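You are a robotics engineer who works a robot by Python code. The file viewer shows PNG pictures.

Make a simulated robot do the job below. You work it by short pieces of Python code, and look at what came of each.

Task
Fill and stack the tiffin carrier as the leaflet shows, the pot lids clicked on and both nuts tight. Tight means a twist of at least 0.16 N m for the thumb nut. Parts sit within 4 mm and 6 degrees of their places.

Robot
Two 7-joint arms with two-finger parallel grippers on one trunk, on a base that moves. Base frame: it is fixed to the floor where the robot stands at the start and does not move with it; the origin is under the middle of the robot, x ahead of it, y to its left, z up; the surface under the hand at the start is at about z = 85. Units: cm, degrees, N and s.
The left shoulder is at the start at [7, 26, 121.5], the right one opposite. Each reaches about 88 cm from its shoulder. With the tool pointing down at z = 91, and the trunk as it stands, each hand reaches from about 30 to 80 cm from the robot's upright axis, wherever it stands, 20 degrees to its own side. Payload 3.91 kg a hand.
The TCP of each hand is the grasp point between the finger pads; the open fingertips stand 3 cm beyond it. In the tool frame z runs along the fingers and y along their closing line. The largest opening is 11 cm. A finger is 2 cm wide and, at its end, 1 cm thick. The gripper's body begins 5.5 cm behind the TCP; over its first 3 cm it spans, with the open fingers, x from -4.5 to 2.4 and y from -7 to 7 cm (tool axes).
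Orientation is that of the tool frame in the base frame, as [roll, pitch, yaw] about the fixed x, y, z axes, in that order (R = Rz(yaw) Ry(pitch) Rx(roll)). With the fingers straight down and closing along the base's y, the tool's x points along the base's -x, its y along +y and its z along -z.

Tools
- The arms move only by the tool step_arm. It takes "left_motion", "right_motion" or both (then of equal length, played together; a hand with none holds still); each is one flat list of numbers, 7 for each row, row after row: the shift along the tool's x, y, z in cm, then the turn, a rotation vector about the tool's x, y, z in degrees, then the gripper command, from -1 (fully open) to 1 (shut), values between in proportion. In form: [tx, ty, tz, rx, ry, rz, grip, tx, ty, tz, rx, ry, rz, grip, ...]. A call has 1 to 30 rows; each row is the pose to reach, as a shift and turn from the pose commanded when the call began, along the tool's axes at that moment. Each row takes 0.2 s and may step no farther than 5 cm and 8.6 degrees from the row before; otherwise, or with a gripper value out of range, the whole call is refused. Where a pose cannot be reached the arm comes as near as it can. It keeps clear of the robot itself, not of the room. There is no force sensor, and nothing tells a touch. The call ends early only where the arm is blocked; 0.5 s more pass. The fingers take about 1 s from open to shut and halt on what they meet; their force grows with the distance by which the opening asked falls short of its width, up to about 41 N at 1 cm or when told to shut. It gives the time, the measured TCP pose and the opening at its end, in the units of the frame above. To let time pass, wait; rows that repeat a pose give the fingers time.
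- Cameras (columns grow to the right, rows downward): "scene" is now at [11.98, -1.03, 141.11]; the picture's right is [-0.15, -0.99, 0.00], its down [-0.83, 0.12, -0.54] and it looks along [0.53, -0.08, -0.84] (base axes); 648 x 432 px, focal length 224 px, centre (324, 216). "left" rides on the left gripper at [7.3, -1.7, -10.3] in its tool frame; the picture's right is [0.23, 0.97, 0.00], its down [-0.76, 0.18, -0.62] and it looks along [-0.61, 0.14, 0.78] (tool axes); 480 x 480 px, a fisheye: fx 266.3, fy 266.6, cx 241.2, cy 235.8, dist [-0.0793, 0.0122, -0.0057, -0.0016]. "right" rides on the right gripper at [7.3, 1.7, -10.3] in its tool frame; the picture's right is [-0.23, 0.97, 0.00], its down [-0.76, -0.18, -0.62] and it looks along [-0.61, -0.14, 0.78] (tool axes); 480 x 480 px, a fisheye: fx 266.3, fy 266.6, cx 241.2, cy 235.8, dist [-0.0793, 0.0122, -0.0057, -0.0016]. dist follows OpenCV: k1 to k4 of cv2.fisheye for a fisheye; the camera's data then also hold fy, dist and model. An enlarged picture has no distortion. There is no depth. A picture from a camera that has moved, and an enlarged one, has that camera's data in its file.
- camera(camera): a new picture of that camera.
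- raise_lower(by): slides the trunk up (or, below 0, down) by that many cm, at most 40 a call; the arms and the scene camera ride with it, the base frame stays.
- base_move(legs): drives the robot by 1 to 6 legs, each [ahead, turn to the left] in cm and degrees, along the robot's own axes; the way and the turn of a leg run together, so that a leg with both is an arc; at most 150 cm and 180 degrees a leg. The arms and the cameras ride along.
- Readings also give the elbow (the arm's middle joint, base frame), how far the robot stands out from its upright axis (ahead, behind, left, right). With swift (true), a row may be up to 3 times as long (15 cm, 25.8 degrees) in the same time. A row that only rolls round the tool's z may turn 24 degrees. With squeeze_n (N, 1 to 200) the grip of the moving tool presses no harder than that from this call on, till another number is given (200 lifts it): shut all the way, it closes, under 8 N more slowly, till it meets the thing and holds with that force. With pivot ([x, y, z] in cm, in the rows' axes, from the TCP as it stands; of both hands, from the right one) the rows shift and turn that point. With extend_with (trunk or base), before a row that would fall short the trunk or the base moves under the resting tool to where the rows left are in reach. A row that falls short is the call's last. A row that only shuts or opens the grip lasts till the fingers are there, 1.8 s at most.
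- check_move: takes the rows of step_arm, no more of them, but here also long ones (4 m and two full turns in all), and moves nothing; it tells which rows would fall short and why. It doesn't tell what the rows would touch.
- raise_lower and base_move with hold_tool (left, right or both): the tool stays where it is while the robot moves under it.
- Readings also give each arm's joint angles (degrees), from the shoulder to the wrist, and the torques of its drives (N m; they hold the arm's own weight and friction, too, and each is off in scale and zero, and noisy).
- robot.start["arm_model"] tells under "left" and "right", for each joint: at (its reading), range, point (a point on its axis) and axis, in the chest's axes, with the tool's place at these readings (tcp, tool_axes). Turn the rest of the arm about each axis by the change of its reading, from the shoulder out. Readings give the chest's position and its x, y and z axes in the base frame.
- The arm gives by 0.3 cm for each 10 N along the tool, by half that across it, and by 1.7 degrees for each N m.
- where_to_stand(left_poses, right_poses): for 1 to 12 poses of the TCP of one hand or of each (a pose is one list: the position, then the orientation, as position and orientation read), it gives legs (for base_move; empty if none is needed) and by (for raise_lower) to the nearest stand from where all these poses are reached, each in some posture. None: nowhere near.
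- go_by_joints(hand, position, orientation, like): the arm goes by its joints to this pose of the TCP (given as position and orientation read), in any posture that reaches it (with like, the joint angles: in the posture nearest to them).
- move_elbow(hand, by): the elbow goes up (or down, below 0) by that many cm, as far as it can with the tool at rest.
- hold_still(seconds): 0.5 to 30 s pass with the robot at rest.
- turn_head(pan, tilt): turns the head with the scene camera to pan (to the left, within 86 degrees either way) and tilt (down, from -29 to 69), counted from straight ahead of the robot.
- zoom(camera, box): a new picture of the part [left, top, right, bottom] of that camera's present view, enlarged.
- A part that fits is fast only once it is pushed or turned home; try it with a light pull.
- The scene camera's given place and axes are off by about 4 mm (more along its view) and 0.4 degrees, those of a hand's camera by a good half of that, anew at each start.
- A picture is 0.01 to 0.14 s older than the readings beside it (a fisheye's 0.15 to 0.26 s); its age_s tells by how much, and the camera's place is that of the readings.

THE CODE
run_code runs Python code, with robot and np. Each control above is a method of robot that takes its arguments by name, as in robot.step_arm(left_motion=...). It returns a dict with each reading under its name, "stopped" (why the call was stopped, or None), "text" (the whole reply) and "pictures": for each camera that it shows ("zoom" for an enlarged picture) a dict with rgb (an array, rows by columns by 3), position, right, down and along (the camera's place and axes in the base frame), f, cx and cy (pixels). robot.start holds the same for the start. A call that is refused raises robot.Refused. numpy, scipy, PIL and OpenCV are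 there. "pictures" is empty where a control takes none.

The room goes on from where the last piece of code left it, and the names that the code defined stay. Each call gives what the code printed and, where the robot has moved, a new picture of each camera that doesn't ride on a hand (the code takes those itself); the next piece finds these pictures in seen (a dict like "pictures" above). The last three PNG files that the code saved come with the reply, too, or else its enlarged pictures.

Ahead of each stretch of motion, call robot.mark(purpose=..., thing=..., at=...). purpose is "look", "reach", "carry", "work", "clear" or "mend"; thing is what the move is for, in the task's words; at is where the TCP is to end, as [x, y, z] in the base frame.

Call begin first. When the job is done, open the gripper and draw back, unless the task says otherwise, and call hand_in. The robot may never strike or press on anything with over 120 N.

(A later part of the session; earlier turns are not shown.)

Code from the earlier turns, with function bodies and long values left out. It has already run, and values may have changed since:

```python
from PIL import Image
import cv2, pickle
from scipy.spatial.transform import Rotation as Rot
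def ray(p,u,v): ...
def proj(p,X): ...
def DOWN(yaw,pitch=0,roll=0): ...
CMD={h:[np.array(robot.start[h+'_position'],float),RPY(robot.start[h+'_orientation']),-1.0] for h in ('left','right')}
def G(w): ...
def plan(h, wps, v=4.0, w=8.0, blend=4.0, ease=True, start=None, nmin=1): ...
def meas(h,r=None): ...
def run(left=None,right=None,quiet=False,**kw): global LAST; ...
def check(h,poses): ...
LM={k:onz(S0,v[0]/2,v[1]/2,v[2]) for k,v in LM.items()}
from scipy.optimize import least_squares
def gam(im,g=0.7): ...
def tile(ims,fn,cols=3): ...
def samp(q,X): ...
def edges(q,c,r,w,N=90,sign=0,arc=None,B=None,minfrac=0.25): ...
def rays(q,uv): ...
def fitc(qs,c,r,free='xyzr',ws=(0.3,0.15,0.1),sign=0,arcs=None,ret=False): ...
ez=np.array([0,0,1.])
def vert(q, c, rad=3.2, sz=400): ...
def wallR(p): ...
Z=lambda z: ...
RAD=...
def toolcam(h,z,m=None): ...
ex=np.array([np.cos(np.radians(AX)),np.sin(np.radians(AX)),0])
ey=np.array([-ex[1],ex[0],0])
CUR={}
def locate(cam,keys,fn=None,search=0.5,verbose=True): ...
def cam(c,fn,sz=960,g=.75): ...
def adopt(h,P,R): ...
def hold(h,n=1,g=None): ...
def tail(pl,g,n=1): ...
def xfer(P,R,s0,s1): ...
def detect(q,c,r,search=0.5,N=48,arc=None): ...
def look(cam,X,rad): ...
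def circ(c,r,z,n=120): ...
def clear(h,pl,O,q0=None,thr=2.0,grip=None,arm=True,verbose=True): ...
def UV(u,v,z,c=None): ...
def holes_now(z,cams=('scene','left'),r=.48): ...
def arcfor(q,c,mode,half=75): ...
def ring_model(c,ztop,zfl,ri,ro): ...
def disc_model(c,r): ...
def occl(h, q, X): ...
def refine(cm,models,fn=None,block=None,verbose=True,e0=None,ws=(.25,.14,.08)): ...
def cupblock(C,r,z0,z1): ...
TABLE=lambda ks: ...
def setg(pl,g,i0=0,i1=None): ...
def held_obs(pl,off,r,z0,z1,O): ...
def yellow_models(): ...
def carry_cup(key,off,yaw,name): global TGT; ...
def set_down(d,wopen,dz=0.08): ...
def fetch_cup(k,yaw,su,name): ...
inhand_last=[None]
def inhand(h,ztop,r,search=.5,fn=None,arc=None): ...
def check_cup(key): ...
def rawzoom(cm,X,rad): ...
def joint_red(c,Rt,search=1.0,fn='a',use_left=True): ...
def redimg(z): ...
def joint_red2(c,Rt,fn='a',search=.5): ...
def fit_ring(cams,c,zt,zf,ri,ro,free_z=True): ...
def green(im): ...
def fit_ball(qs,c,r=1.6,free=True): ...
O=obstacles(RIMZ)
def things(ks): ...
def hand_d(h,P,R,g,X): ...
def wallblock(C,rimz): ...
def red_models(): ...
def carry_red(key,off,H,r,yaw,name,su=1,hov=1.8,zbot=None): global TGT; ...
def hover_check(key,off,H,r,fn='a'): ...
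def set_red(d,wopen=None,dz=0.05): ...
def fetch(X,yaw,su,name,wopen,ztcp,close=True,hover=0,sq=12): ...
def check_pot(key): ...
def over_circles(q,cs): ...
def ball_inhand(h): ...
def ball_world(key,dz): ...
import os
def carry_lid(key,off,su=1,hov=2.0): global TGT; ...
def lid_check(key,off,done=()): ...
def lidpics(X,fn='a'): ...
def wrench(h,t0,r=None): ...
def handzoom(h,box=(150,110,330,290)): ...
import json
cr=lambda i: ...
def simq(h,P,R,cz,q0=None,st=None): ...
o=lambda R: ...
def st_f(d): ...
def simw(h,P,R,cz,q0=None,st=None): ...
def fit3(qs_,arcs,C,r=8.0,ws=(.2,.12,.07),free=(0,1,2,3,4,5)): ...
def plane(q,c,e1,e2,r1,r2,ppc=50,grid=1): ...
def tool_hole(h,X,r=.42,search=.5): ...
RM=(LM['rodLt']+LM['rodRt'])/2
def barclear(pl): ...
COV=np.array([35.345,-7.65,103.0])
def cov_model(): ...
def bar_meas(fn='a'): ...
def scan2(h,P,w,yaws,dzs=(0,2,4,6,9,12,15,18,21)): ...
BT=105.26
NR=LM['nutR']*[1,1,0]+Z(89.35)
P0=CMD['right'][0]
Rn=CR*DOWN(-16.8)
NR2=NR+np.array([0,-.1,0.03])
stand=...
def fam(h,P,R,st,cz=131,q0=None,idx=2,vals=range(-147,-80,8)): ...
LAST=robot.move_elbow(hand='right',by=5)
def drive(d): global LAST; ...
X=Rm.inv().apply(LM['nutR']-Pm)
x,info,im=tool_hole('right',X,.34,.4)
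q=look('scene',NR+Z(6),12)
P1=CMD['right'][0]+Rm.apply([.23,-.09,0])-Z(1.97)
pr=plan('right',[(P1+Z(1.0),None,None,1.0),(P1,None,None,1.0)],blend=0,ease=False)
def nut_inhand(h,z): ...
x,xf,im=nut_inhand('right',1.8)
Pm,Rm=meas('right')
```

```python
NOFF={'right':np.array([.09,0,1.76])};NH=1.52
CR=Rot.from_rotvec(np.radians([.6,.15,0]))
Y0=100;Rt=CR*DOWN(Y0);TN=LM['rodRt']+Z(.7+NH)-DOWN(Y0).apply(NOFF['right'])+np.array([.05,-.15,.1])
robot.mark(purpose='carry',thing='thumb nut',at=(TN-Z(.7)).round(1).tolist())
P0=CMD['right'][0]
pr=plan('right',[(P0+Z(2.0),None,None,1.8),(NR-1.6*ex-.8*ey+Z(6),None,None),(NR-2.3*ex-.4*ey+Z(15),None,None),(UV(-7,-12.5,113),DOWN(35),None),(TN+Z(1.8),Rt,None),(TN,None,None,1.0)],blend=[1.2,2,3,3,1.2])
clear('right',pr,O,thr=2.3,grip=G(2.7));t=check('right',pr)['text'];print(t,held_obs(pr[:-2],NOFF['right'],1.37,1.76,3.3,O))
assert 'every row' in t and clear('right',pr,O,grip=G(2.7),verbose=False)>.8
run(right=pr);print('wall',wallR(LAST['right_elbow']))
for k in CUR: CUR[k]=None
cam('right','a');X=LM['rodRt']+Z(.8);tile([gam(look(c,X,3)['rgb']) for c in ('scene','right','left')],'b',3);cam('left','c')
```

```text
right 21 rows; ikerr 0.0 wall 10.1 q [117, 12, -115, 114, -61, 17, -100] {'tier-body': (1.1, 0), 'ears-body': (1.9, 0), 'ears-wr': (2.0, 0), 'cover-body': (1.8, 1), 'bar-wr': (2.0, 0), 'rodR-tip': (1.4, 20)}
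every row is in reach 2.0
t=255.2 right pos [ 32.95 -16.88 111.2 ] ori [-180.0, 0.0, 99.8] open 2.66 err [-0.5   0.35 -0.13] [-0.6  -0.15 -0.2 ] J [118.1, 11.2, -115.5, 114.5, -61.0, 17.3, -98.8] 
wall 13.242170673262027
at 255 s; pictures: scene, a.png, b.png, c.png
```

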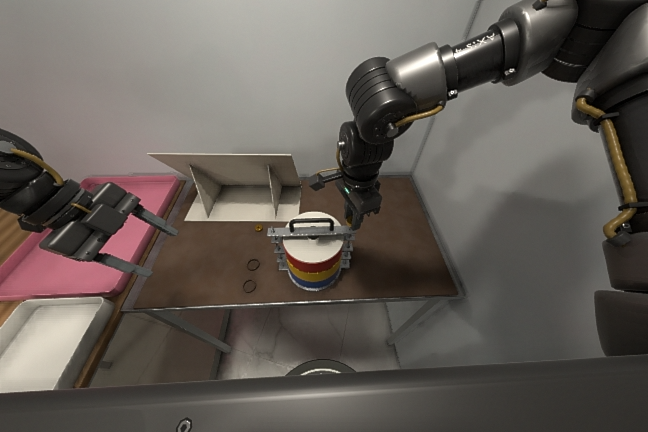

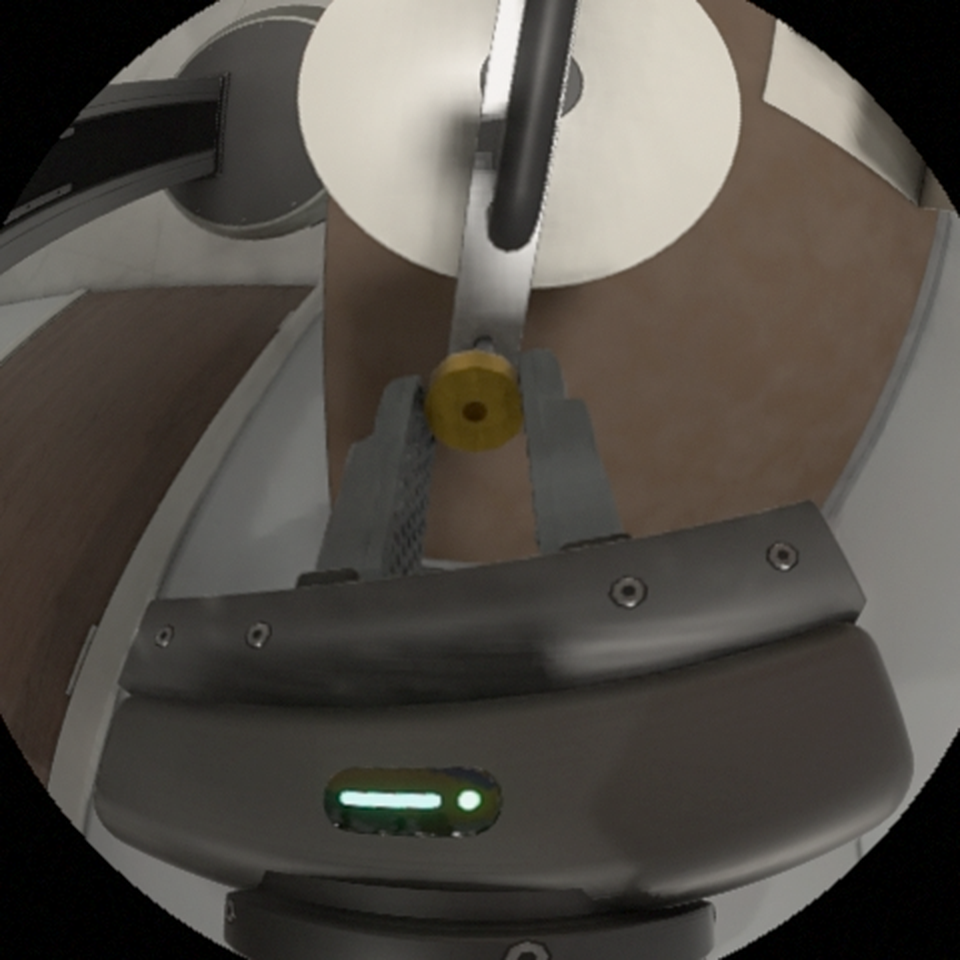

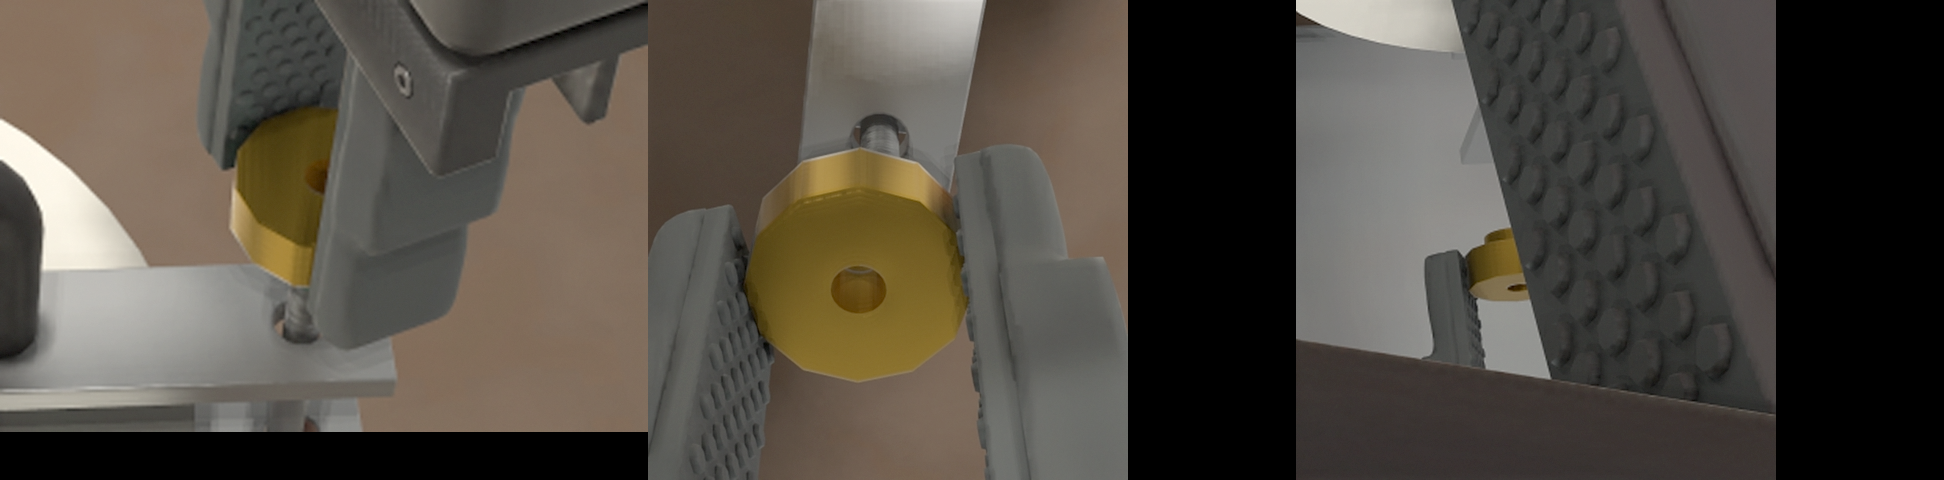

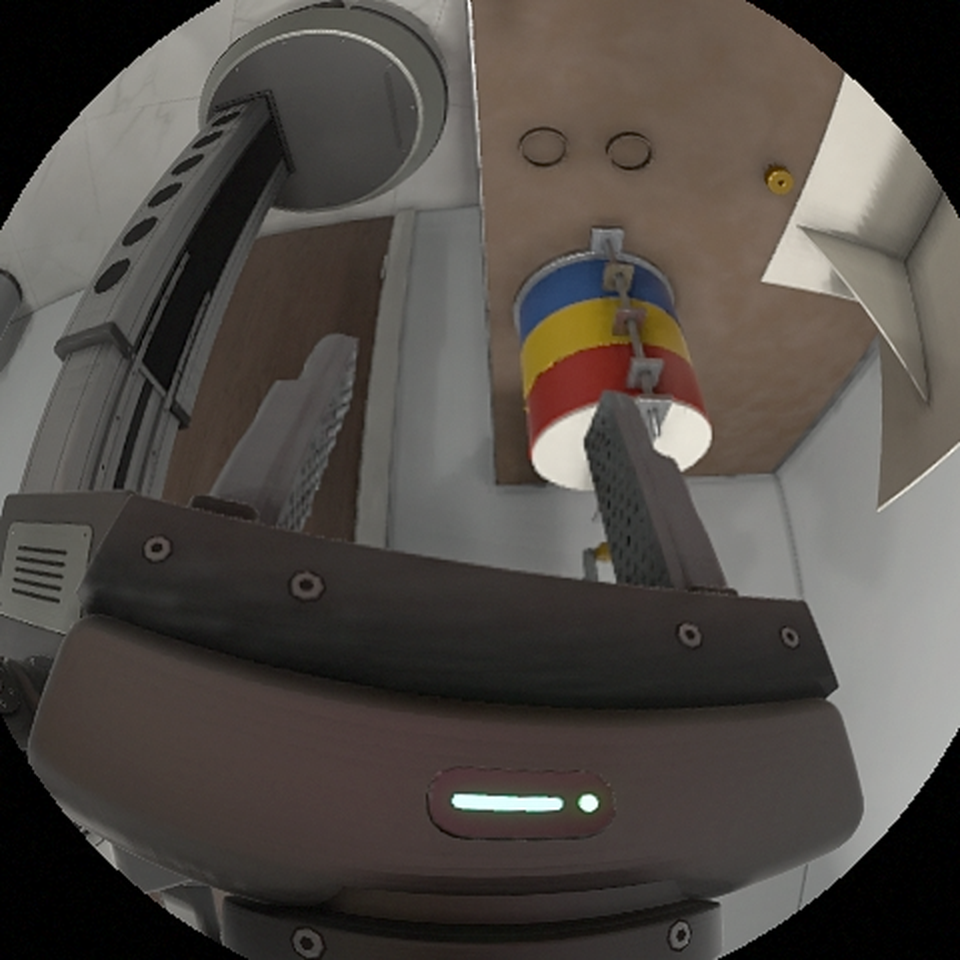

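```python
def nut_meas(h,rod,fn='a',obs=None,use_obs=True):
    for k in CUR: CUR[k]=None
    other='rodLt' if rod=='rodRt' else 'rodRt';o_='left' if h=='right' else 'right'
    locate('scene',SCK)
    Pm,Rm=meas(h);Xr=LM[rod];Xn=Pm+Rm.apply(NOFF[h])
    def hb_(o,Y):   # what the bar, the handle, the nut and the fingers hide
        bad=np.zeros(len(Y),bool)
        for t in np.linspace(0.02,.97,120):
            p=o+(Y-o)*t;d=p-RM;u=d@ex;v=d@ey;bad|=(np.abs(u)<1.45)&(np.abs(v)<11.3)&(p[:,2]<105.4)&(p[:,2]>104.6)&(Y[:,2]<104.5)
            bad|=(np.abs(u)<.75)&(np.abs(v)<5.8)&(p[:,2]<110.1)&(p[:,2]>105.3)
            bad|=(np.linalg.norm((p-Xn)[:,:2],axis=1)<1.5)&(p[:,2]<Xn[2])&(p[:,2]>Xn[2]-1.1)
        return bad
    M=[(COV+s*6*ex,4,[(COV,7.98,'all')]) for s in (1,-1)]+[(Xr*[1,1,0]+Z(BT),1.2,[(Xr*[1,1,0]+Z(BT)+BOFF,.45,'all')])]
    P,R=refine(h,M,None,block=hb_)
    x,im=inhand(h,NOFF[h][2],1.345,.3);N=P+R.apply(x);d=N-Xr;dm=Pm+Rm.apply(x)-Xr
    print('nut top - rod tip: own camera',np.round([d@ex,d@ey,d[2]],2),'reading',np.round([dm@ex,dm@ey,dm[2]],2),'tilt',np.round(np.degrees(R.apply([0,0,-1])[:2]),2))
    qs=[look(c,Xr+Z(.8),2.8) for c in ('scene',h,o_)]
    cs=[(N,1.345),(N,.34),(N-Z(1.0),1.345),(Xr*[1,1,0]+Z(BT),.29),(Xr,.2)]
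    tile([cv2.resize(over_circles(q,cs),None,fx=1.3,fy=1.3,interpolation=cv2.INTER_CUBIC) for q in qs],fn,3)
    return N,qs,P,R
SCK=['rodLt','nutL'];BOFF=0.03*ey
locate('left',['rodLt','nutL']);eL=CUR['left']
N,qs,P,R=nut_meas('right','rodRt')
```

```text
left true tcp [ 29.34  22.58 118.23] true-cmd [-0.43  0.09  0.23] [-0.06  0.04  0.15] {'rodLt': 0.02, 'nutL': 0.02}
scene [-0. -0. -0. -0.  0.  0.] {'rodLt': 0.0, 'nutL': 0.0}
right true-cmd [-0.3   0.36  0.13] [-0.54 -0.07 -0.02] n 49 med 0.008 inl 0.96
in hand [0.1  0.   1.76] 0.88 (88, 0.012) free z [0.15 0.02 1.67] (90, 0.009)
nut top - rod tip: own camera [-0.3   0.17  2.45] reading [-0.48  0.12  2.19] tilt [ 0.08 -0.06]
at 255 s; pictures: none, as the robot has not moved
```

View a.png

```text
The path a.png is not an absolute path, it should start with `/`. Maybe you meant /a.png?
```

```python
print(os.getcwd(),os.path.getmtime('a.png'));im=Image.open('a.png');print(im.size)
im.crop((0,0,im.size[0]*2//3,im.size[1])).save('b.png');im.crop((im.size[0]*2//3,0,im.size[0],im.size[1])).save('c.png')
```

```text
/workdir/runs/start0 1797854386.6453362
(2526, 624)
at 255 s; pictures: b.png, c.png
```

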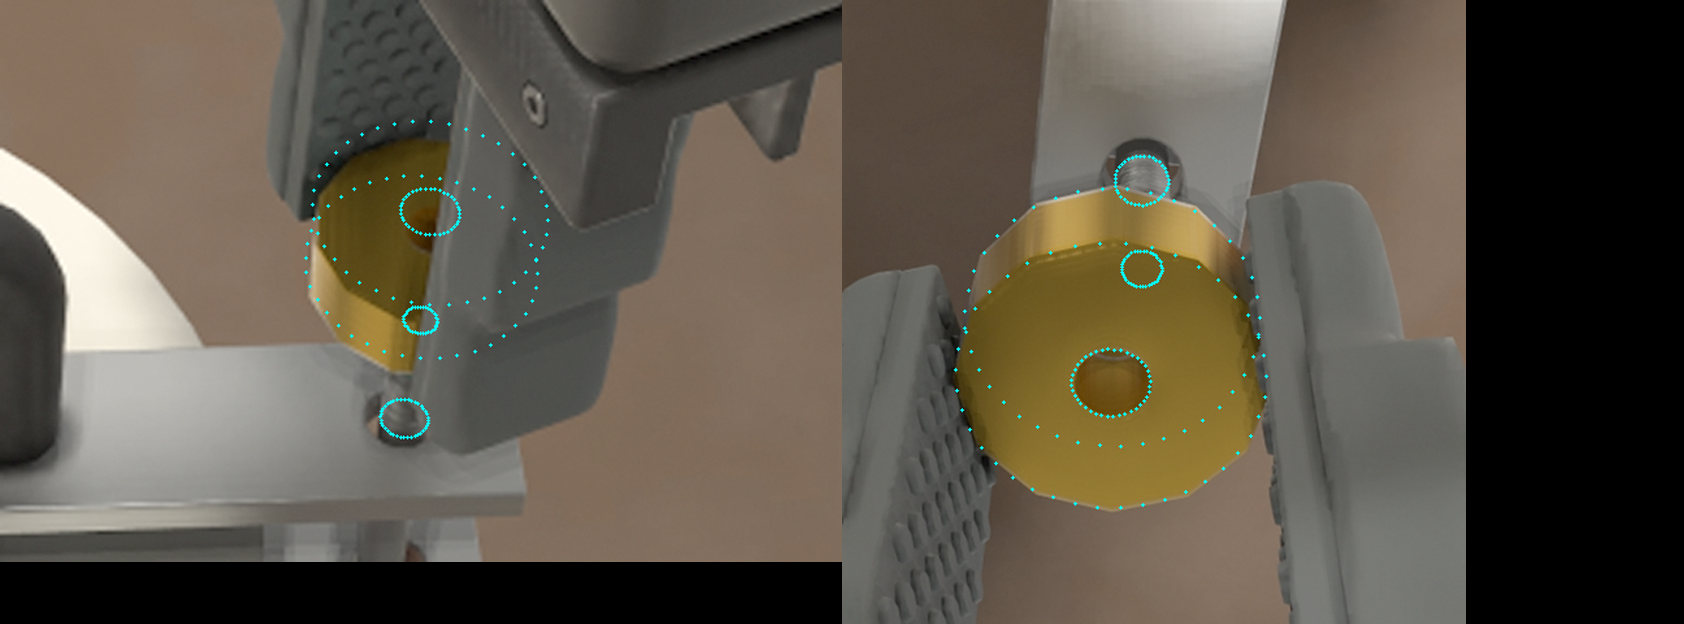

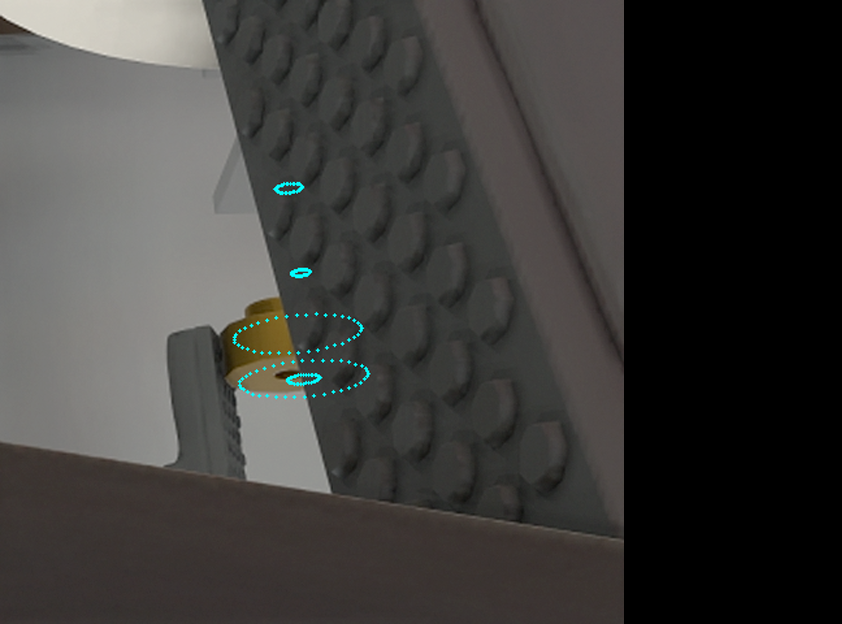

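```python
def nut_meas(h,rod,fn='a',N0=None,zin=None):
    for k in CUR: CUR[k]=None
    o_='left' if h=='right' else 'right'
    locate('scene',SCK,verbose=False)
    Pm,Rm=meas(h);Xr=LM[rod];Hb=Xr*[1,1,0]+Z(BT)
    x,im=inhand(h,NOFF[h][2],1.345,.3);N=Pm+Rm.apply(x) if N0 is None else N0
    def hidden(o,Y,N):
        P=N-Rm.apply(x);bad=np.zeros(len(Y),bool);w=LAST[h+'_opening']/2
        for t in np.linspace(0.3,.999,400):
            T=Rm.inv().apply(o+(Y-o)*t-P);bad|=(np.abs(T[:,0])<1.12)&(np.abs(T[:,1])>w-.1)&(np.abs(T[:,1])<w+1.6)&(T[:,2]<3.1)&(T[:,2]>-6)
            bad|=(np.abs(T[:,0])<2.5)&(np.abs(T[:,1])<6)&(T[:,2]<-4.5)&(T[:,2]>-11)|((T[:,0]>-5.6)&(T[:,0]<0)&(np.abs(T[:,1])<3)&(T[:,2]<-5.3)&(T[:,2]>-10))
        return bad
    # own camera: the ray to the bar hole
    q=look(h,Hb,1.3);az=np.degrees(np.arctan2(*(q['position']-Hb)[[1,0]]));c,sc,info=detect(q,Hb,.46,.6,arc=(az-95,az+95));o,d=ray(q,*proj(q,c));im1=over_circles(q,[(c,.46)])
    Nr=Pm+Rm.apply(x);qs=look('scene',Nr,2.4);qo=look(o_,Nr,2.4)
    # the hand's shift s that puts the ray through the hole: s = Hb - (o + lam d)
    lam0=(Hb[2]-o[2])/d[2];N=Nr+Hb-(o+lam0*d);azs=np.degrees(np.arctan2(*(qs['position']-N)[[1,0]]))
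    for w in (.3,.15,.08):
        E=[]
        for dz,r,arc in ((0,1.345,None),(0,.34,None),(-1.0,1.345,(azs-80,azs+80))):
            uv=edges(qs,N+Z(dz),r,min(w,r*.5),arc=arc,N=60 if r>1 else 24,minfrac=.15);dd=rays(qs,uv);Y=qs['position']+dd*((N[2]+dz-qs['position'][2])/dd[:,2])[:,None];ok=~hidden(qs['position'],Y,N);E.append((dz,r,dd[ok]))
        def f(y):
            r_=[(np.linalg.norm((qs['position']+dd*((y[2]+dz-qs['position'][2])/dd[:,2])[:,None]-y)[:,:2],axis=1)-r)/.04 for dz,r,dd in E]
            return np.concatenate(r_+[np.repeat(np.cross(Hb-(o+y-Nr),d),9)/.05,[(y[2]-Nr[2])/.15]*3])
        s=least_squares(f,N,loss='soft_l1');N=s.x
    d_=N-Xr;dm=Nr-Xr;print('nut top - rod tip',np.round([d_@ex,d_@ey,d_[2]],2),'reading',np.round([dm@ex,dm@ey,dm[2]],2),'n',[len(e[2]) for e in E],'ray miss',np.linalg.norm(np.cross(Hb-(o+N-Nr),d)).round(2),'hole',info)
    cs=[(N,1.345),(N,.34),(N-Z(1.0),1.345),(Hb,.29),(Xr,.2)]
    tile([over_circles(look('scene',N-Z(1),2.8),cs),im1,over_circles(look(o_,N-Z(1),2.8),cs)],fn,3)
    return N
N=nut_meas('right','rodRt')
```

```text
in hand [0.1  0.   1.76] 0.88 (88, 0.011) free z [0.16 0.02 1.67] (90, 0.01)
nut top - rod tip [-0.4   0.11  2.26] reading [-0.48  0.12  2.19] n [19, 9, 28] ray miss 0.01 hole (87, 0.012)
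at 255 s; pictures: a.png
```

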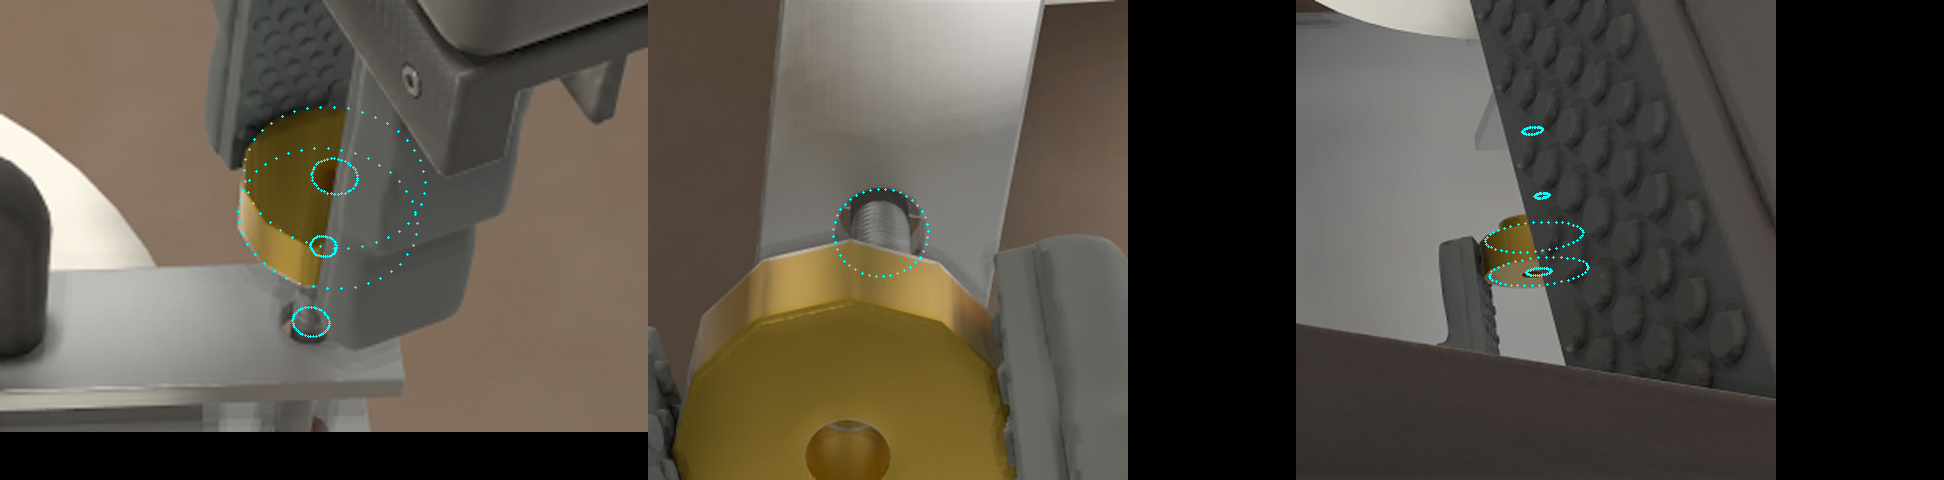

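```python
P1=CMD['right'][0]+.41*ex-.11*ey-Z(.42)
run(right=plan('right',[(P1,None,None,.3)],ease=False),left=hold('left',1,-1.0))
N=nut_meas('right','rodRt')
locate('left',['rodLt','nutL']);Image.fromarray(vert(look('left',LM['rodRt'],3),LM['rodRt'],rad=3,sz=700)).save('b.png')
```

```text
t=256.0 left pos [ 29.43  22.53 117.89] ori [172.6, 24.2, 61.4] open 10.98 err [-0.34  0.04 -0.11] [-0.22  0.12  0.1 ] J [122.5, 69.8, -101.2, 141.4, -66.9, 28.5, 64.9] 
t=256.0 right pos [ 33.56 -17.12 110.87] ori [-180.0, 0.0, 99.7] open 2.66 err [-0.27  0.3  -0.04] [-0.6  -0.15 -0.3 ] J [117.6, 11.2, -116.0, 113.6, -61.0, 17.0, -99.7] 
in hand [0.1  0.   1.76] 0.92 (87, 0.012) free z [0.15 0.02 1.67] (88, 0.01)
nut top - rod tip [0.03 0.04 1.94] reading [ 0.16 -0.    1.86] n [21, 8, 28] ray miss 0.16 hole (87, 0.013)
left true tcp [ 29.64  22.38 117.89] true-cmd [-0.13 -0.11 -0.11] [-0.12  0.13  0.14] {'rodLt': 0.03, 'nutL': 0.02}
at 256 s; pictures: scene, a.png, b.png
```

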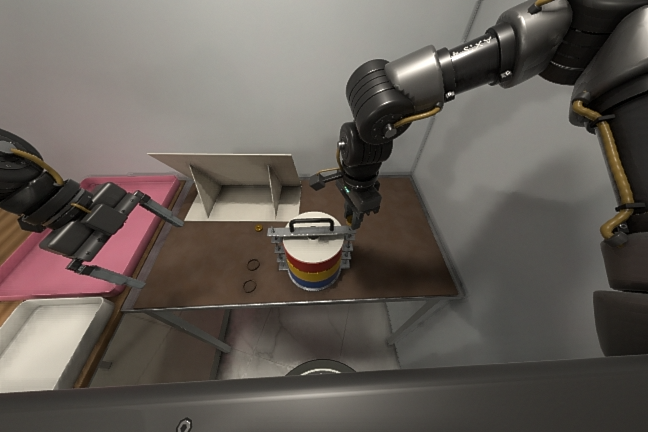

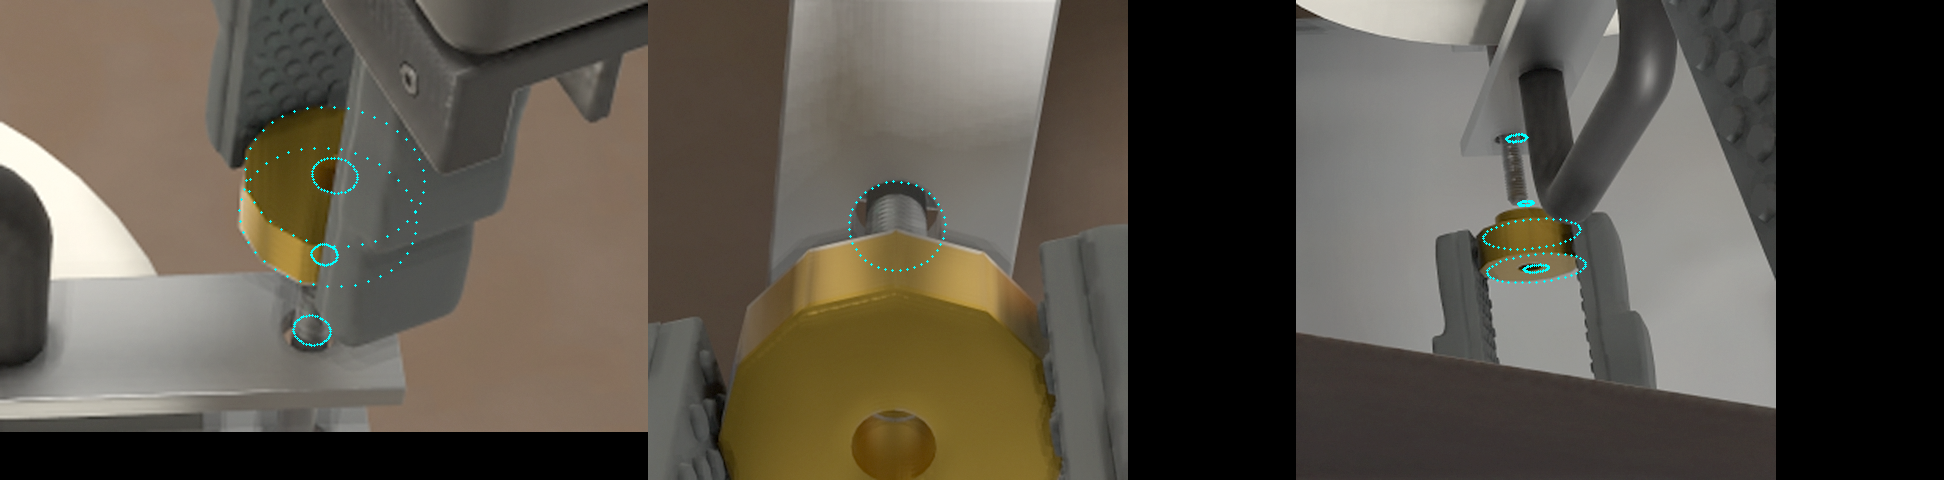

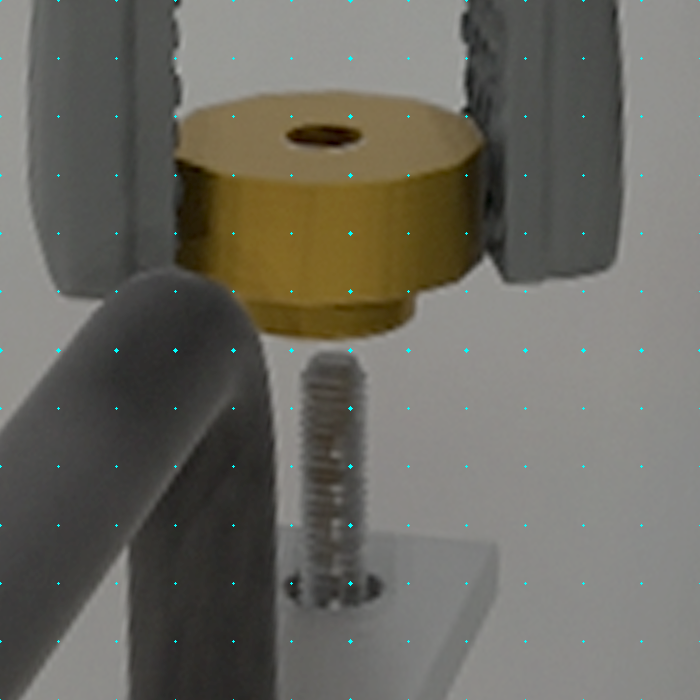

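```python
def vviews(h,rod,fn='a',rad=2.6,dz=.3):
    o_='left' if h=='right' else 'right';ims=[]
    for cm in ('scene',h,o_):
        X=LM[rod]+Z(dz);q=look(cm,X,rad+.6);d=X-q['position'];d[2]=0;d/=np.linalg.norm(d);rt=np.cross(d,ez);print(cm,'picture right = u,v',np.round([rt@ex,rt@ey],2))
        ims.append(vert(q,X,rad=rad,sz=int(2*rad*120)))
    tile(ims,fn,3)
CUR['right']=None;vviews('right','rodRt',rad=2.7)
```

```text
scene picture right = u,v [-0.25 -0.97]
right picture right = u,v [-1.   -0.09]
left picture right = u,v [-0.98 -0.21]
at 256 s; pictures: a.png
```

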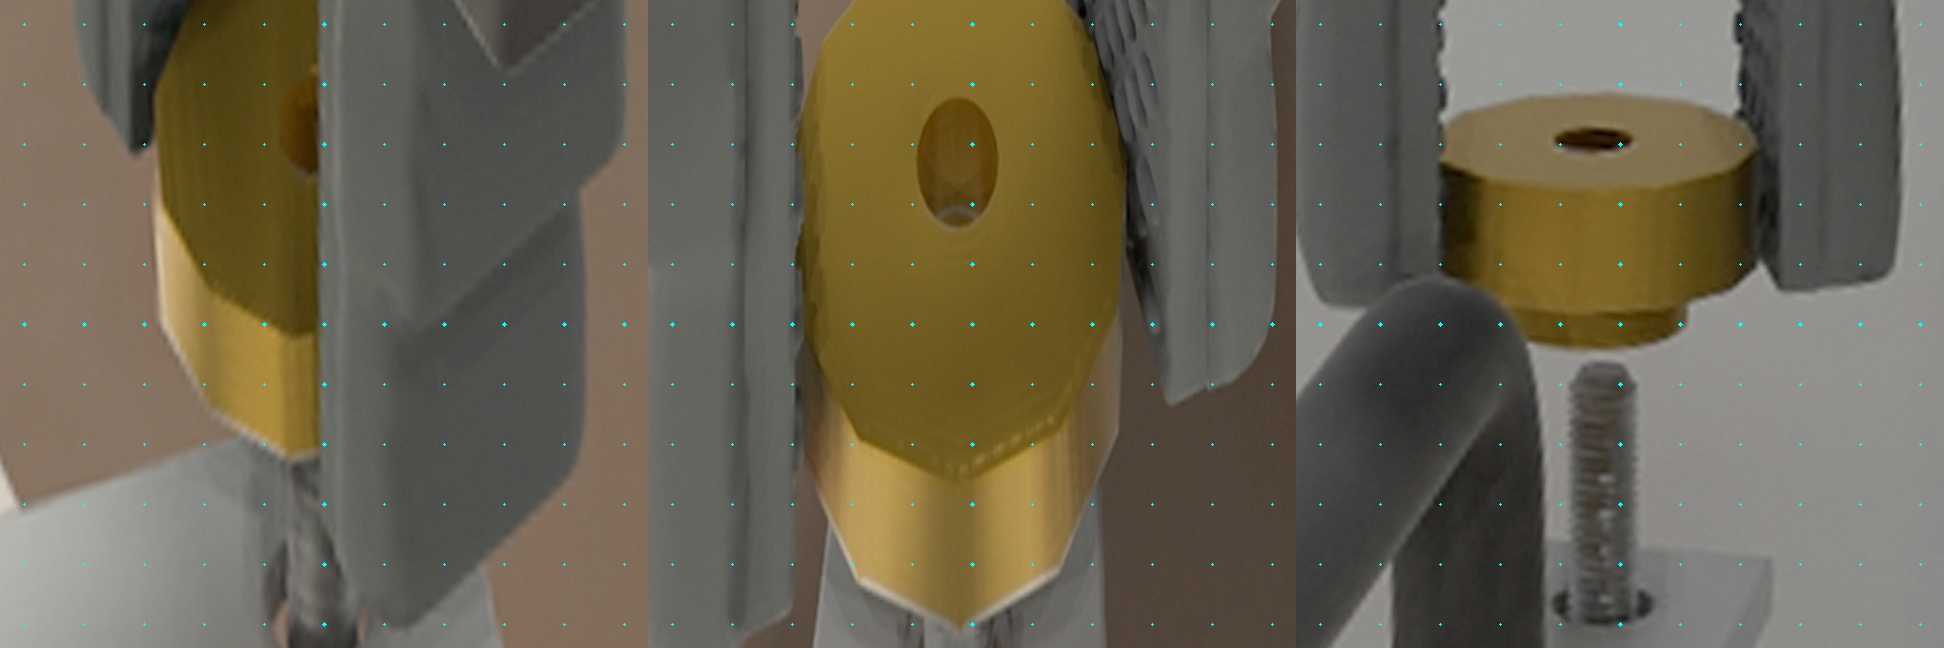

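```python
robot.mark(purpose='work',thing='thumb nut',at=(CMD['right'][0]-Z(2.3)).round(1).tolist())
T0=np.array(LAST['right_joint torques'])
P1=CMD['right'][0]-.04*ex-.02*ey
run(right=plan('right',[(P1-Z(.65),None,None,.22)],ease=False));print(wrench('right',T0))
for k in CUR: CUR[k]=None
locate('left',['rodLt','nutL'],verbose=False);vviews('right','rodRt',rad=2.7);x,im=inhand('right',1.76,1.345,.3)
```

```text
t=256.9 right pos [ 33.34 -17.15 110.24] ori [-180.0, 0.0, 99.7] open 2.66 err [-0.45  0.28 -0.02] [-0.6  -0.15 -0.3 ] J [116.8, 11.2, -116.3, 113.8, -60.8, 16.1, -99.6] 
(array([ 1.7,  1. , -0.7]), array([ 0.38, -1.08, -0.13, -0.81, -0.14, -0.02, -0.06]))
scene picture right = u,v [-0.25 -0.97]
right picture right = u,v [-1.   -0.07]
left picture right = u,v [-0.98 -0.21]
in hand [0.1  0.   1.76] 0.89 (87, 0.012) free z [0.15 0.02 1.67] (88, 0.009)
at 257 s; pictures: scene, a.png
```

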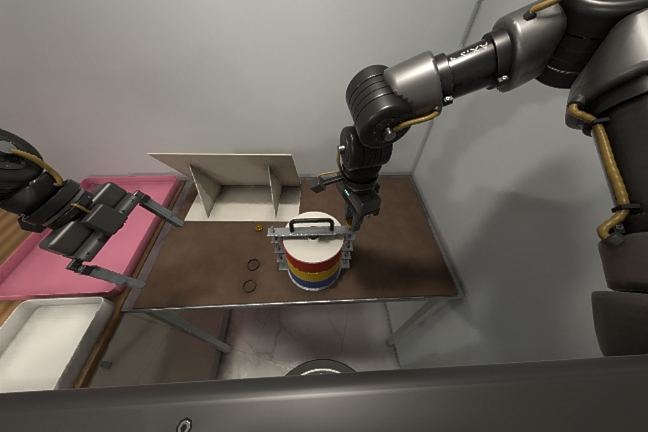

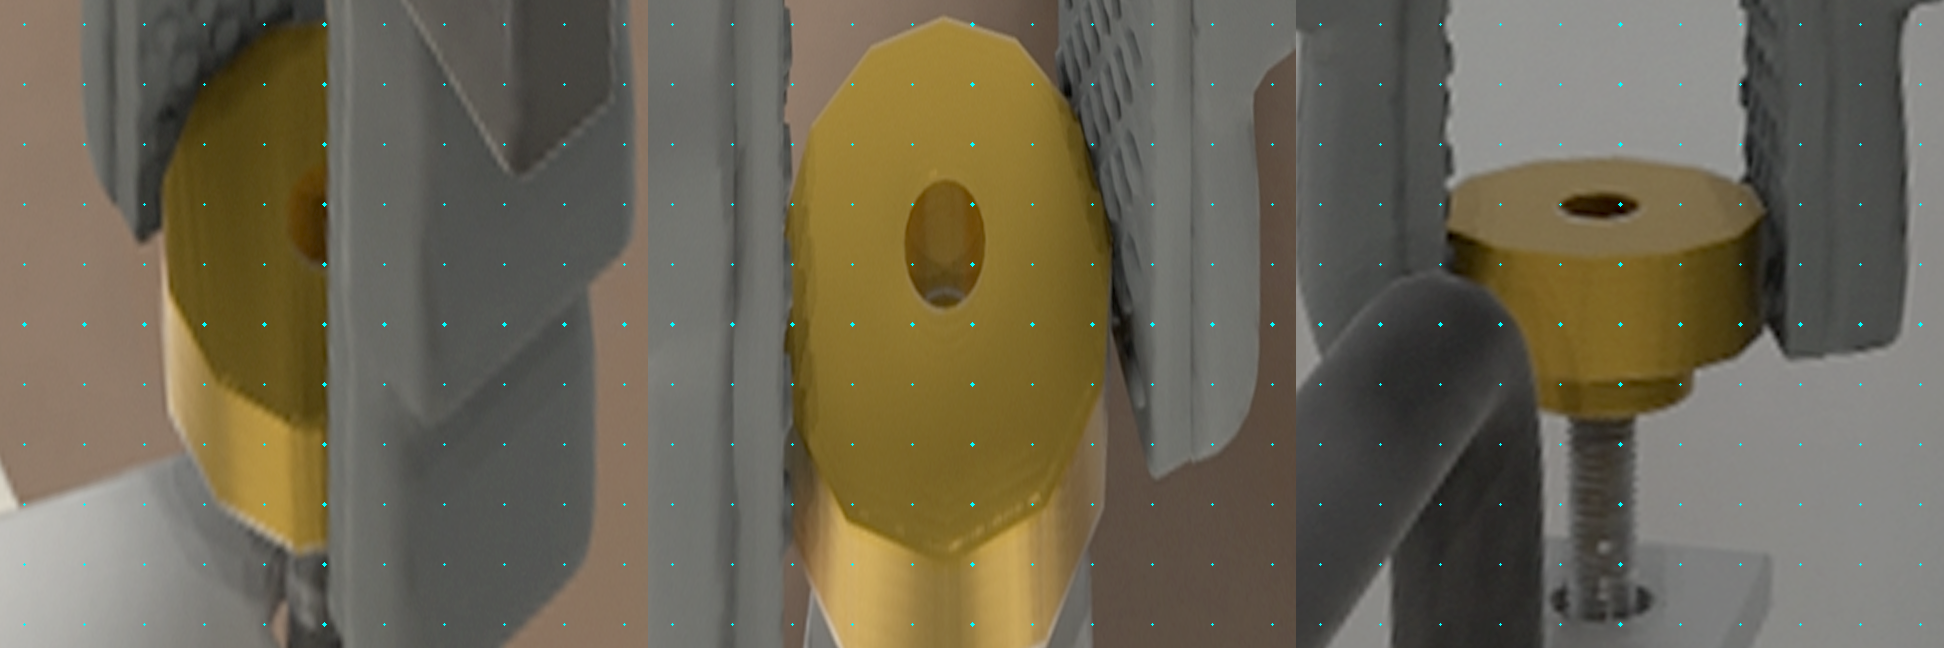

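```python
def side(h,rod,rad=2.4,dz=-.3):
    o_='left' if h=='right' else 'right';X=LM[rod]+Z(dz);return vert(look(o_,X,rad+.6),X,rad=rad,sz=int(2*rad*100))
ims=[side('right','rodRt')]
for i in range(4):
    run(right=plan('right',[(CMD['right'][0]-Z(.45),None,None,.23)],ease=False));F,dt=wrench('right',T0);ez_=LAST['right_position'][2]-CMD['right'][0][2];print(F,dt)
    CUR['left']=None;locate('left',['rodLt','nutL'],verbose=False);ims.append(side('right','rodRt'))
    if ez_>.15 or F[2]<-4.5: break
tile(ims,'a',4);x,im=inhand('right',1.76,1.345,.3)
```

```text
t=257.8 right pos [ 33.45 -17.09 109.88] ori [-180.0, -0.1, 99.7] open 2.66 err [-0.34  0.34  0.07] [-0.5  -0.13 -0.3 ] J [116.2, 11.2, -116.6, 113.8, -60.6, 15.4, -99.7] 
[ 0.6 -1.6  0.5] [ 0.4   0.64 -0.47 -0.21 -0.29 -0.1   0.  ]
t=258.4 right pos [ 33.35 -17.17 109.28] ori [-180.0, 0.0, 99.7] open 2.66 err [-0.44  0.26 -0.08] [-0.6  -0.15 -0.3 ] J [115.8, 11.0, -116.7, 113.7, -60.6, 14.9, -99.6] 
[ 0.8  1.3 -0.6] [ 0.25 -1.29  0.   -0.42 -0.13 -0.06 -0.01]
t=259.0 right pos [ 33.35 -17.15 109.03] ori [179.9, 0.0, 99.7] open 2.66 err [-0.44  0.28  0.12] [-0.58 -0.25 -0.3 ] J [115.4, 10.9, -116.8, 113.6, -60.5, 14.5, -99.7] 
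[-0.5  2.  -6.7] [-2.32 -2.36 -1.3   0.52 -0.08  0.22 -0.03]
in hand [0.12 0.01 1.76] 0.87 (85, 0.015) free z [0.16 0.02 1.69] (86, 0.014)
at 259 s; pictures: scene, a.png
```

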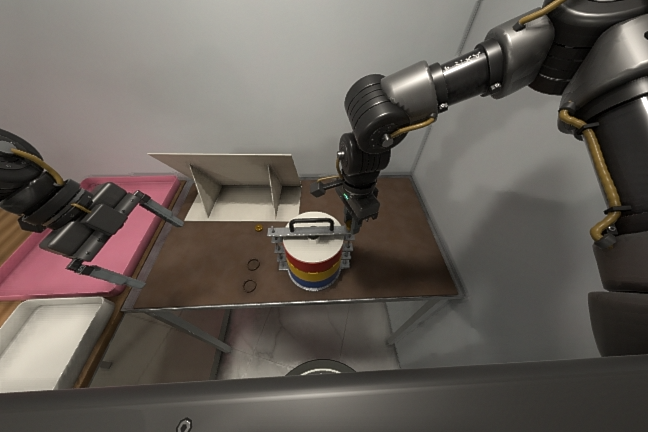

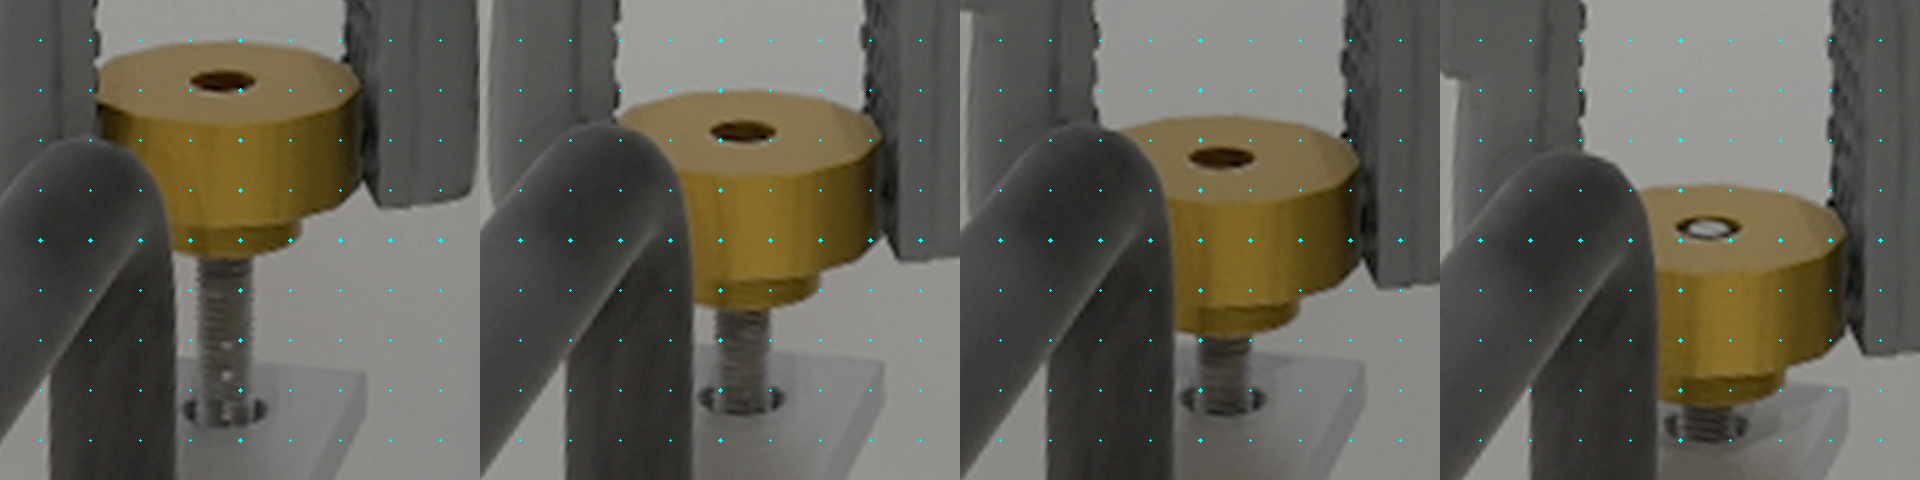

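```python
def roll(h,deg,dz=0,off=None,g=None,step=23.5,start=None):
    P0,R0,g0=start or CMD[h];off=np.zeros(3) if off is None else np.asarray(off)*[1,1,0];n=int(np.ceil(abs(deg)/step+.6));wt=np.ones(n)
    if n>2: wt[0]=.7;wt[-1]=.7
    s=np.cumsum(wt)/wt.sum();C=P0+R0.apply(off);out=[]
    for t in s:
        R=R0*Rot.from_euler('z',deg*t,degrees=True);out.append([C-R.apply(off)+R0.apply([0,0,dz*t]),R,g0 if g is None else g])
    return out
def carrier():
    CUR['scene']=None;out=[]
    for k in SCK2:
        q=look('scene',LM[k],RAD[k]+1.2);x,sc,info=detect(q,LM[k],RAD[k],.5);d=x-LM[k];out.append((k,np.round([d@ex,d@ey],2).tolist(),info[0]))
    print(out)
SCK2=['rodLt','nutL']
print(LAST["right joints allow a turn about the tool's z of"] if "right joints allow a turn about the tool's z of" in LAST else '')
pr=roll('right',255,.1,[.12,0,0]);
try: print(check('right',pr)['text'])
except Exception as e: print(e)
try:
    run(right=pr);print(wrench('right',T0),LAST['right_joint torques'])
except robot.Refused as e: print('refused',e)
CUR['left']=None;locate('left',['rodLt','nutL'],verbose=False);x,im=inhand('right',1.76,1.345,.3);tile([ims[-1],side('right','rodRt'),im],'a',3);carrier()
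```

```text
[270.0, -70.0]
right hand would fall short: row 9, 10, 11, 12 (row 9: joint 3, 7 at its end (1 is at the shoulder); short by 0.1 cm and 84.0 degrees; another posture of the arm reaches the last pose; with extend_with the robot looks for a place from which the rows are in reach)
t=261.8 right pos [ 33.33 -17.05 109.01] ori [-179.8, 0.0, -154.9] open 2.66 err [-0.55  0.21  0.2 ] [-0.78 -0.24  0.1 ] J [108.7, 13.2, -106.8, 112.7, -71.7, 11.9, 153.1] 
(array([-2.4,  4.6, -3.3]), array([-2.12, -2.23,  0.82,  1.12,  0.43, -0.04,  0.03])) [23.41, 0.69, 8.61, -1.83, 0.5, -0.03, 0.06]
in hand [0.12 0.   1.76] 0.88 (78, 0.011) free z [0.16 0.01 1.7 ] (80, 0.009)
[('rodLt', [0.01, 0.01], 90), ('nutL', [0.01, 0.02], 90)]
at 262 s; pictures: scene, a.png
```

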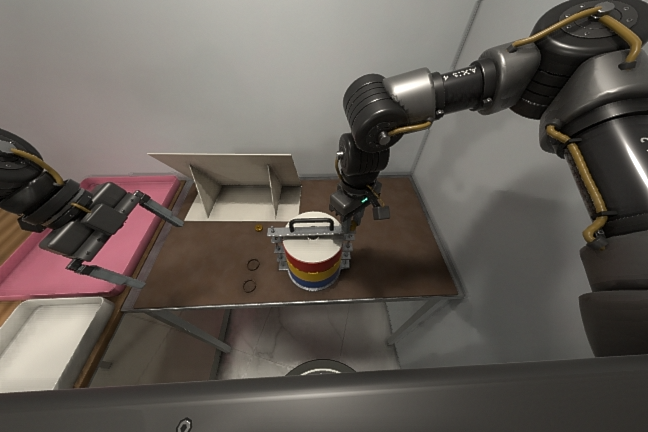

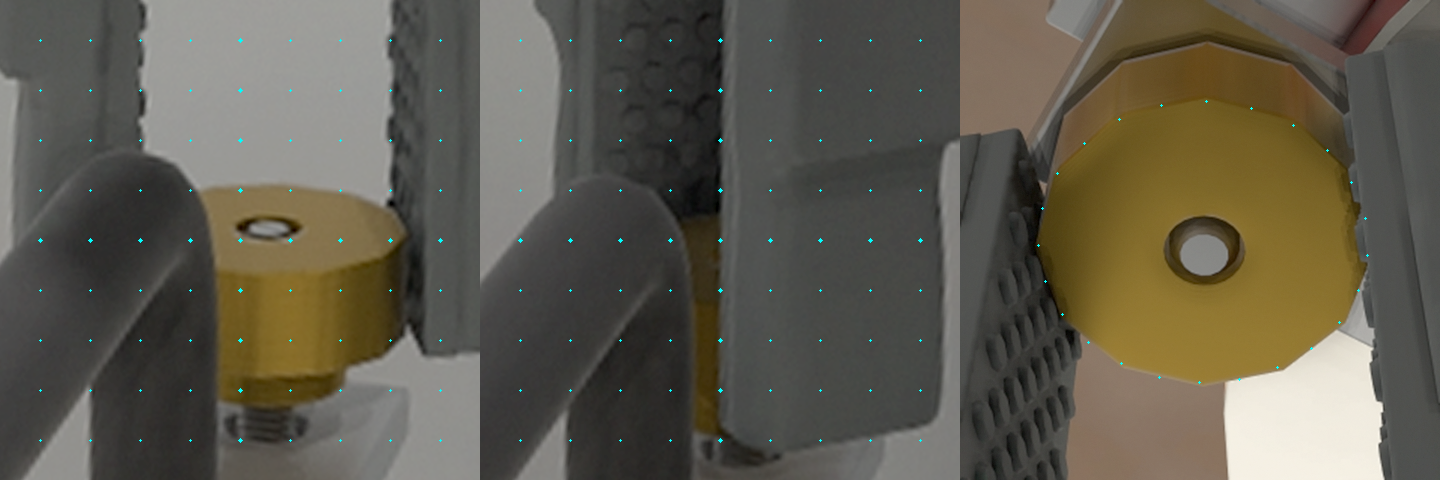

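```python
def protr(h,z=None,zt=None,g0=0):
    zt=zt or NOFF[h][2]
    if z is None:
        b=robot.camera(camera=h)['pictures'][h];t=toolcam(h,b);pts=proj(t,circ(np.array([0,0,zt]),2.0,zt,16));lo=pts.min(0);hi=pts.max(0)
        z=robot.zoom(camera=h,box=[int(lo[0]),int(lo[1]),int(hi[0]),int(hi[1])])['pictures']['zoom']
    q=toolcam(h,z);c,sc,i1=detect(q,np.array([.1,0,zt]),1.345,.4);o=q['position'];best=None
    for hh in np.arange(-.2,.8,.02):
        X=c-[0,0,hh];I1,_=samp(q,circ(X,.16,X[2],24));I2,_=samp(q,circ(X,.24,X[2],24));s=np.median(np.abs(np.sqrt(I1+4)-np.sqrt(I2+4)).sum(-1))
        if best is None or s>best[0]: best=(s,hh)
    t,i2=fitc([q],c-[0,0,best[1]],.2,'xy',ws=(.06,.04));d=t[:3]-o;dxy=(c-o)[:2];lam=(d[:2]@dxy)/(d[:2]@d[:2]);p=o+lam*d
    return round(float(c[2]-p[2]),3),c.round(2),i2,over_circles(q,[(c,1.345),(t[:3],.2)])
fl=sorted([f for f in os.listdir('pics') if f.endswith('zoom.json')],key=lambda f:int(f.split('_')[0]))[-30:];ims=[]
for f in fl:
    j=json.load(open('pics/'+f))
    if 118<j['position'][2]<120 and j['f']>1400:
        j={k:(np.array(v) if isinstance(v,list) else v) for k,v in j.items()};j['rgb']=np.array(Image.open('pics/'+f.replace('json','png')).convert('RGB'))
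        r_=protr('right',j);print(f,r_[:3]);ims.append(r_[3])
r_=protr('right');print(r_[:3]);tile(ims+[r_[3]],'a',3)
```

```text
1903_zoom.json (-0.029, array([0.12, 0.01, 1.76]), (90, 0.001))
1911_zoom.json (0.074, array([0.12, 0.  , 1.76]), (90, 0.001))
(0.074, array([0.12, 0.  , 1.76]), (90, 0.001))
at 262 s; pictures: a.png
```

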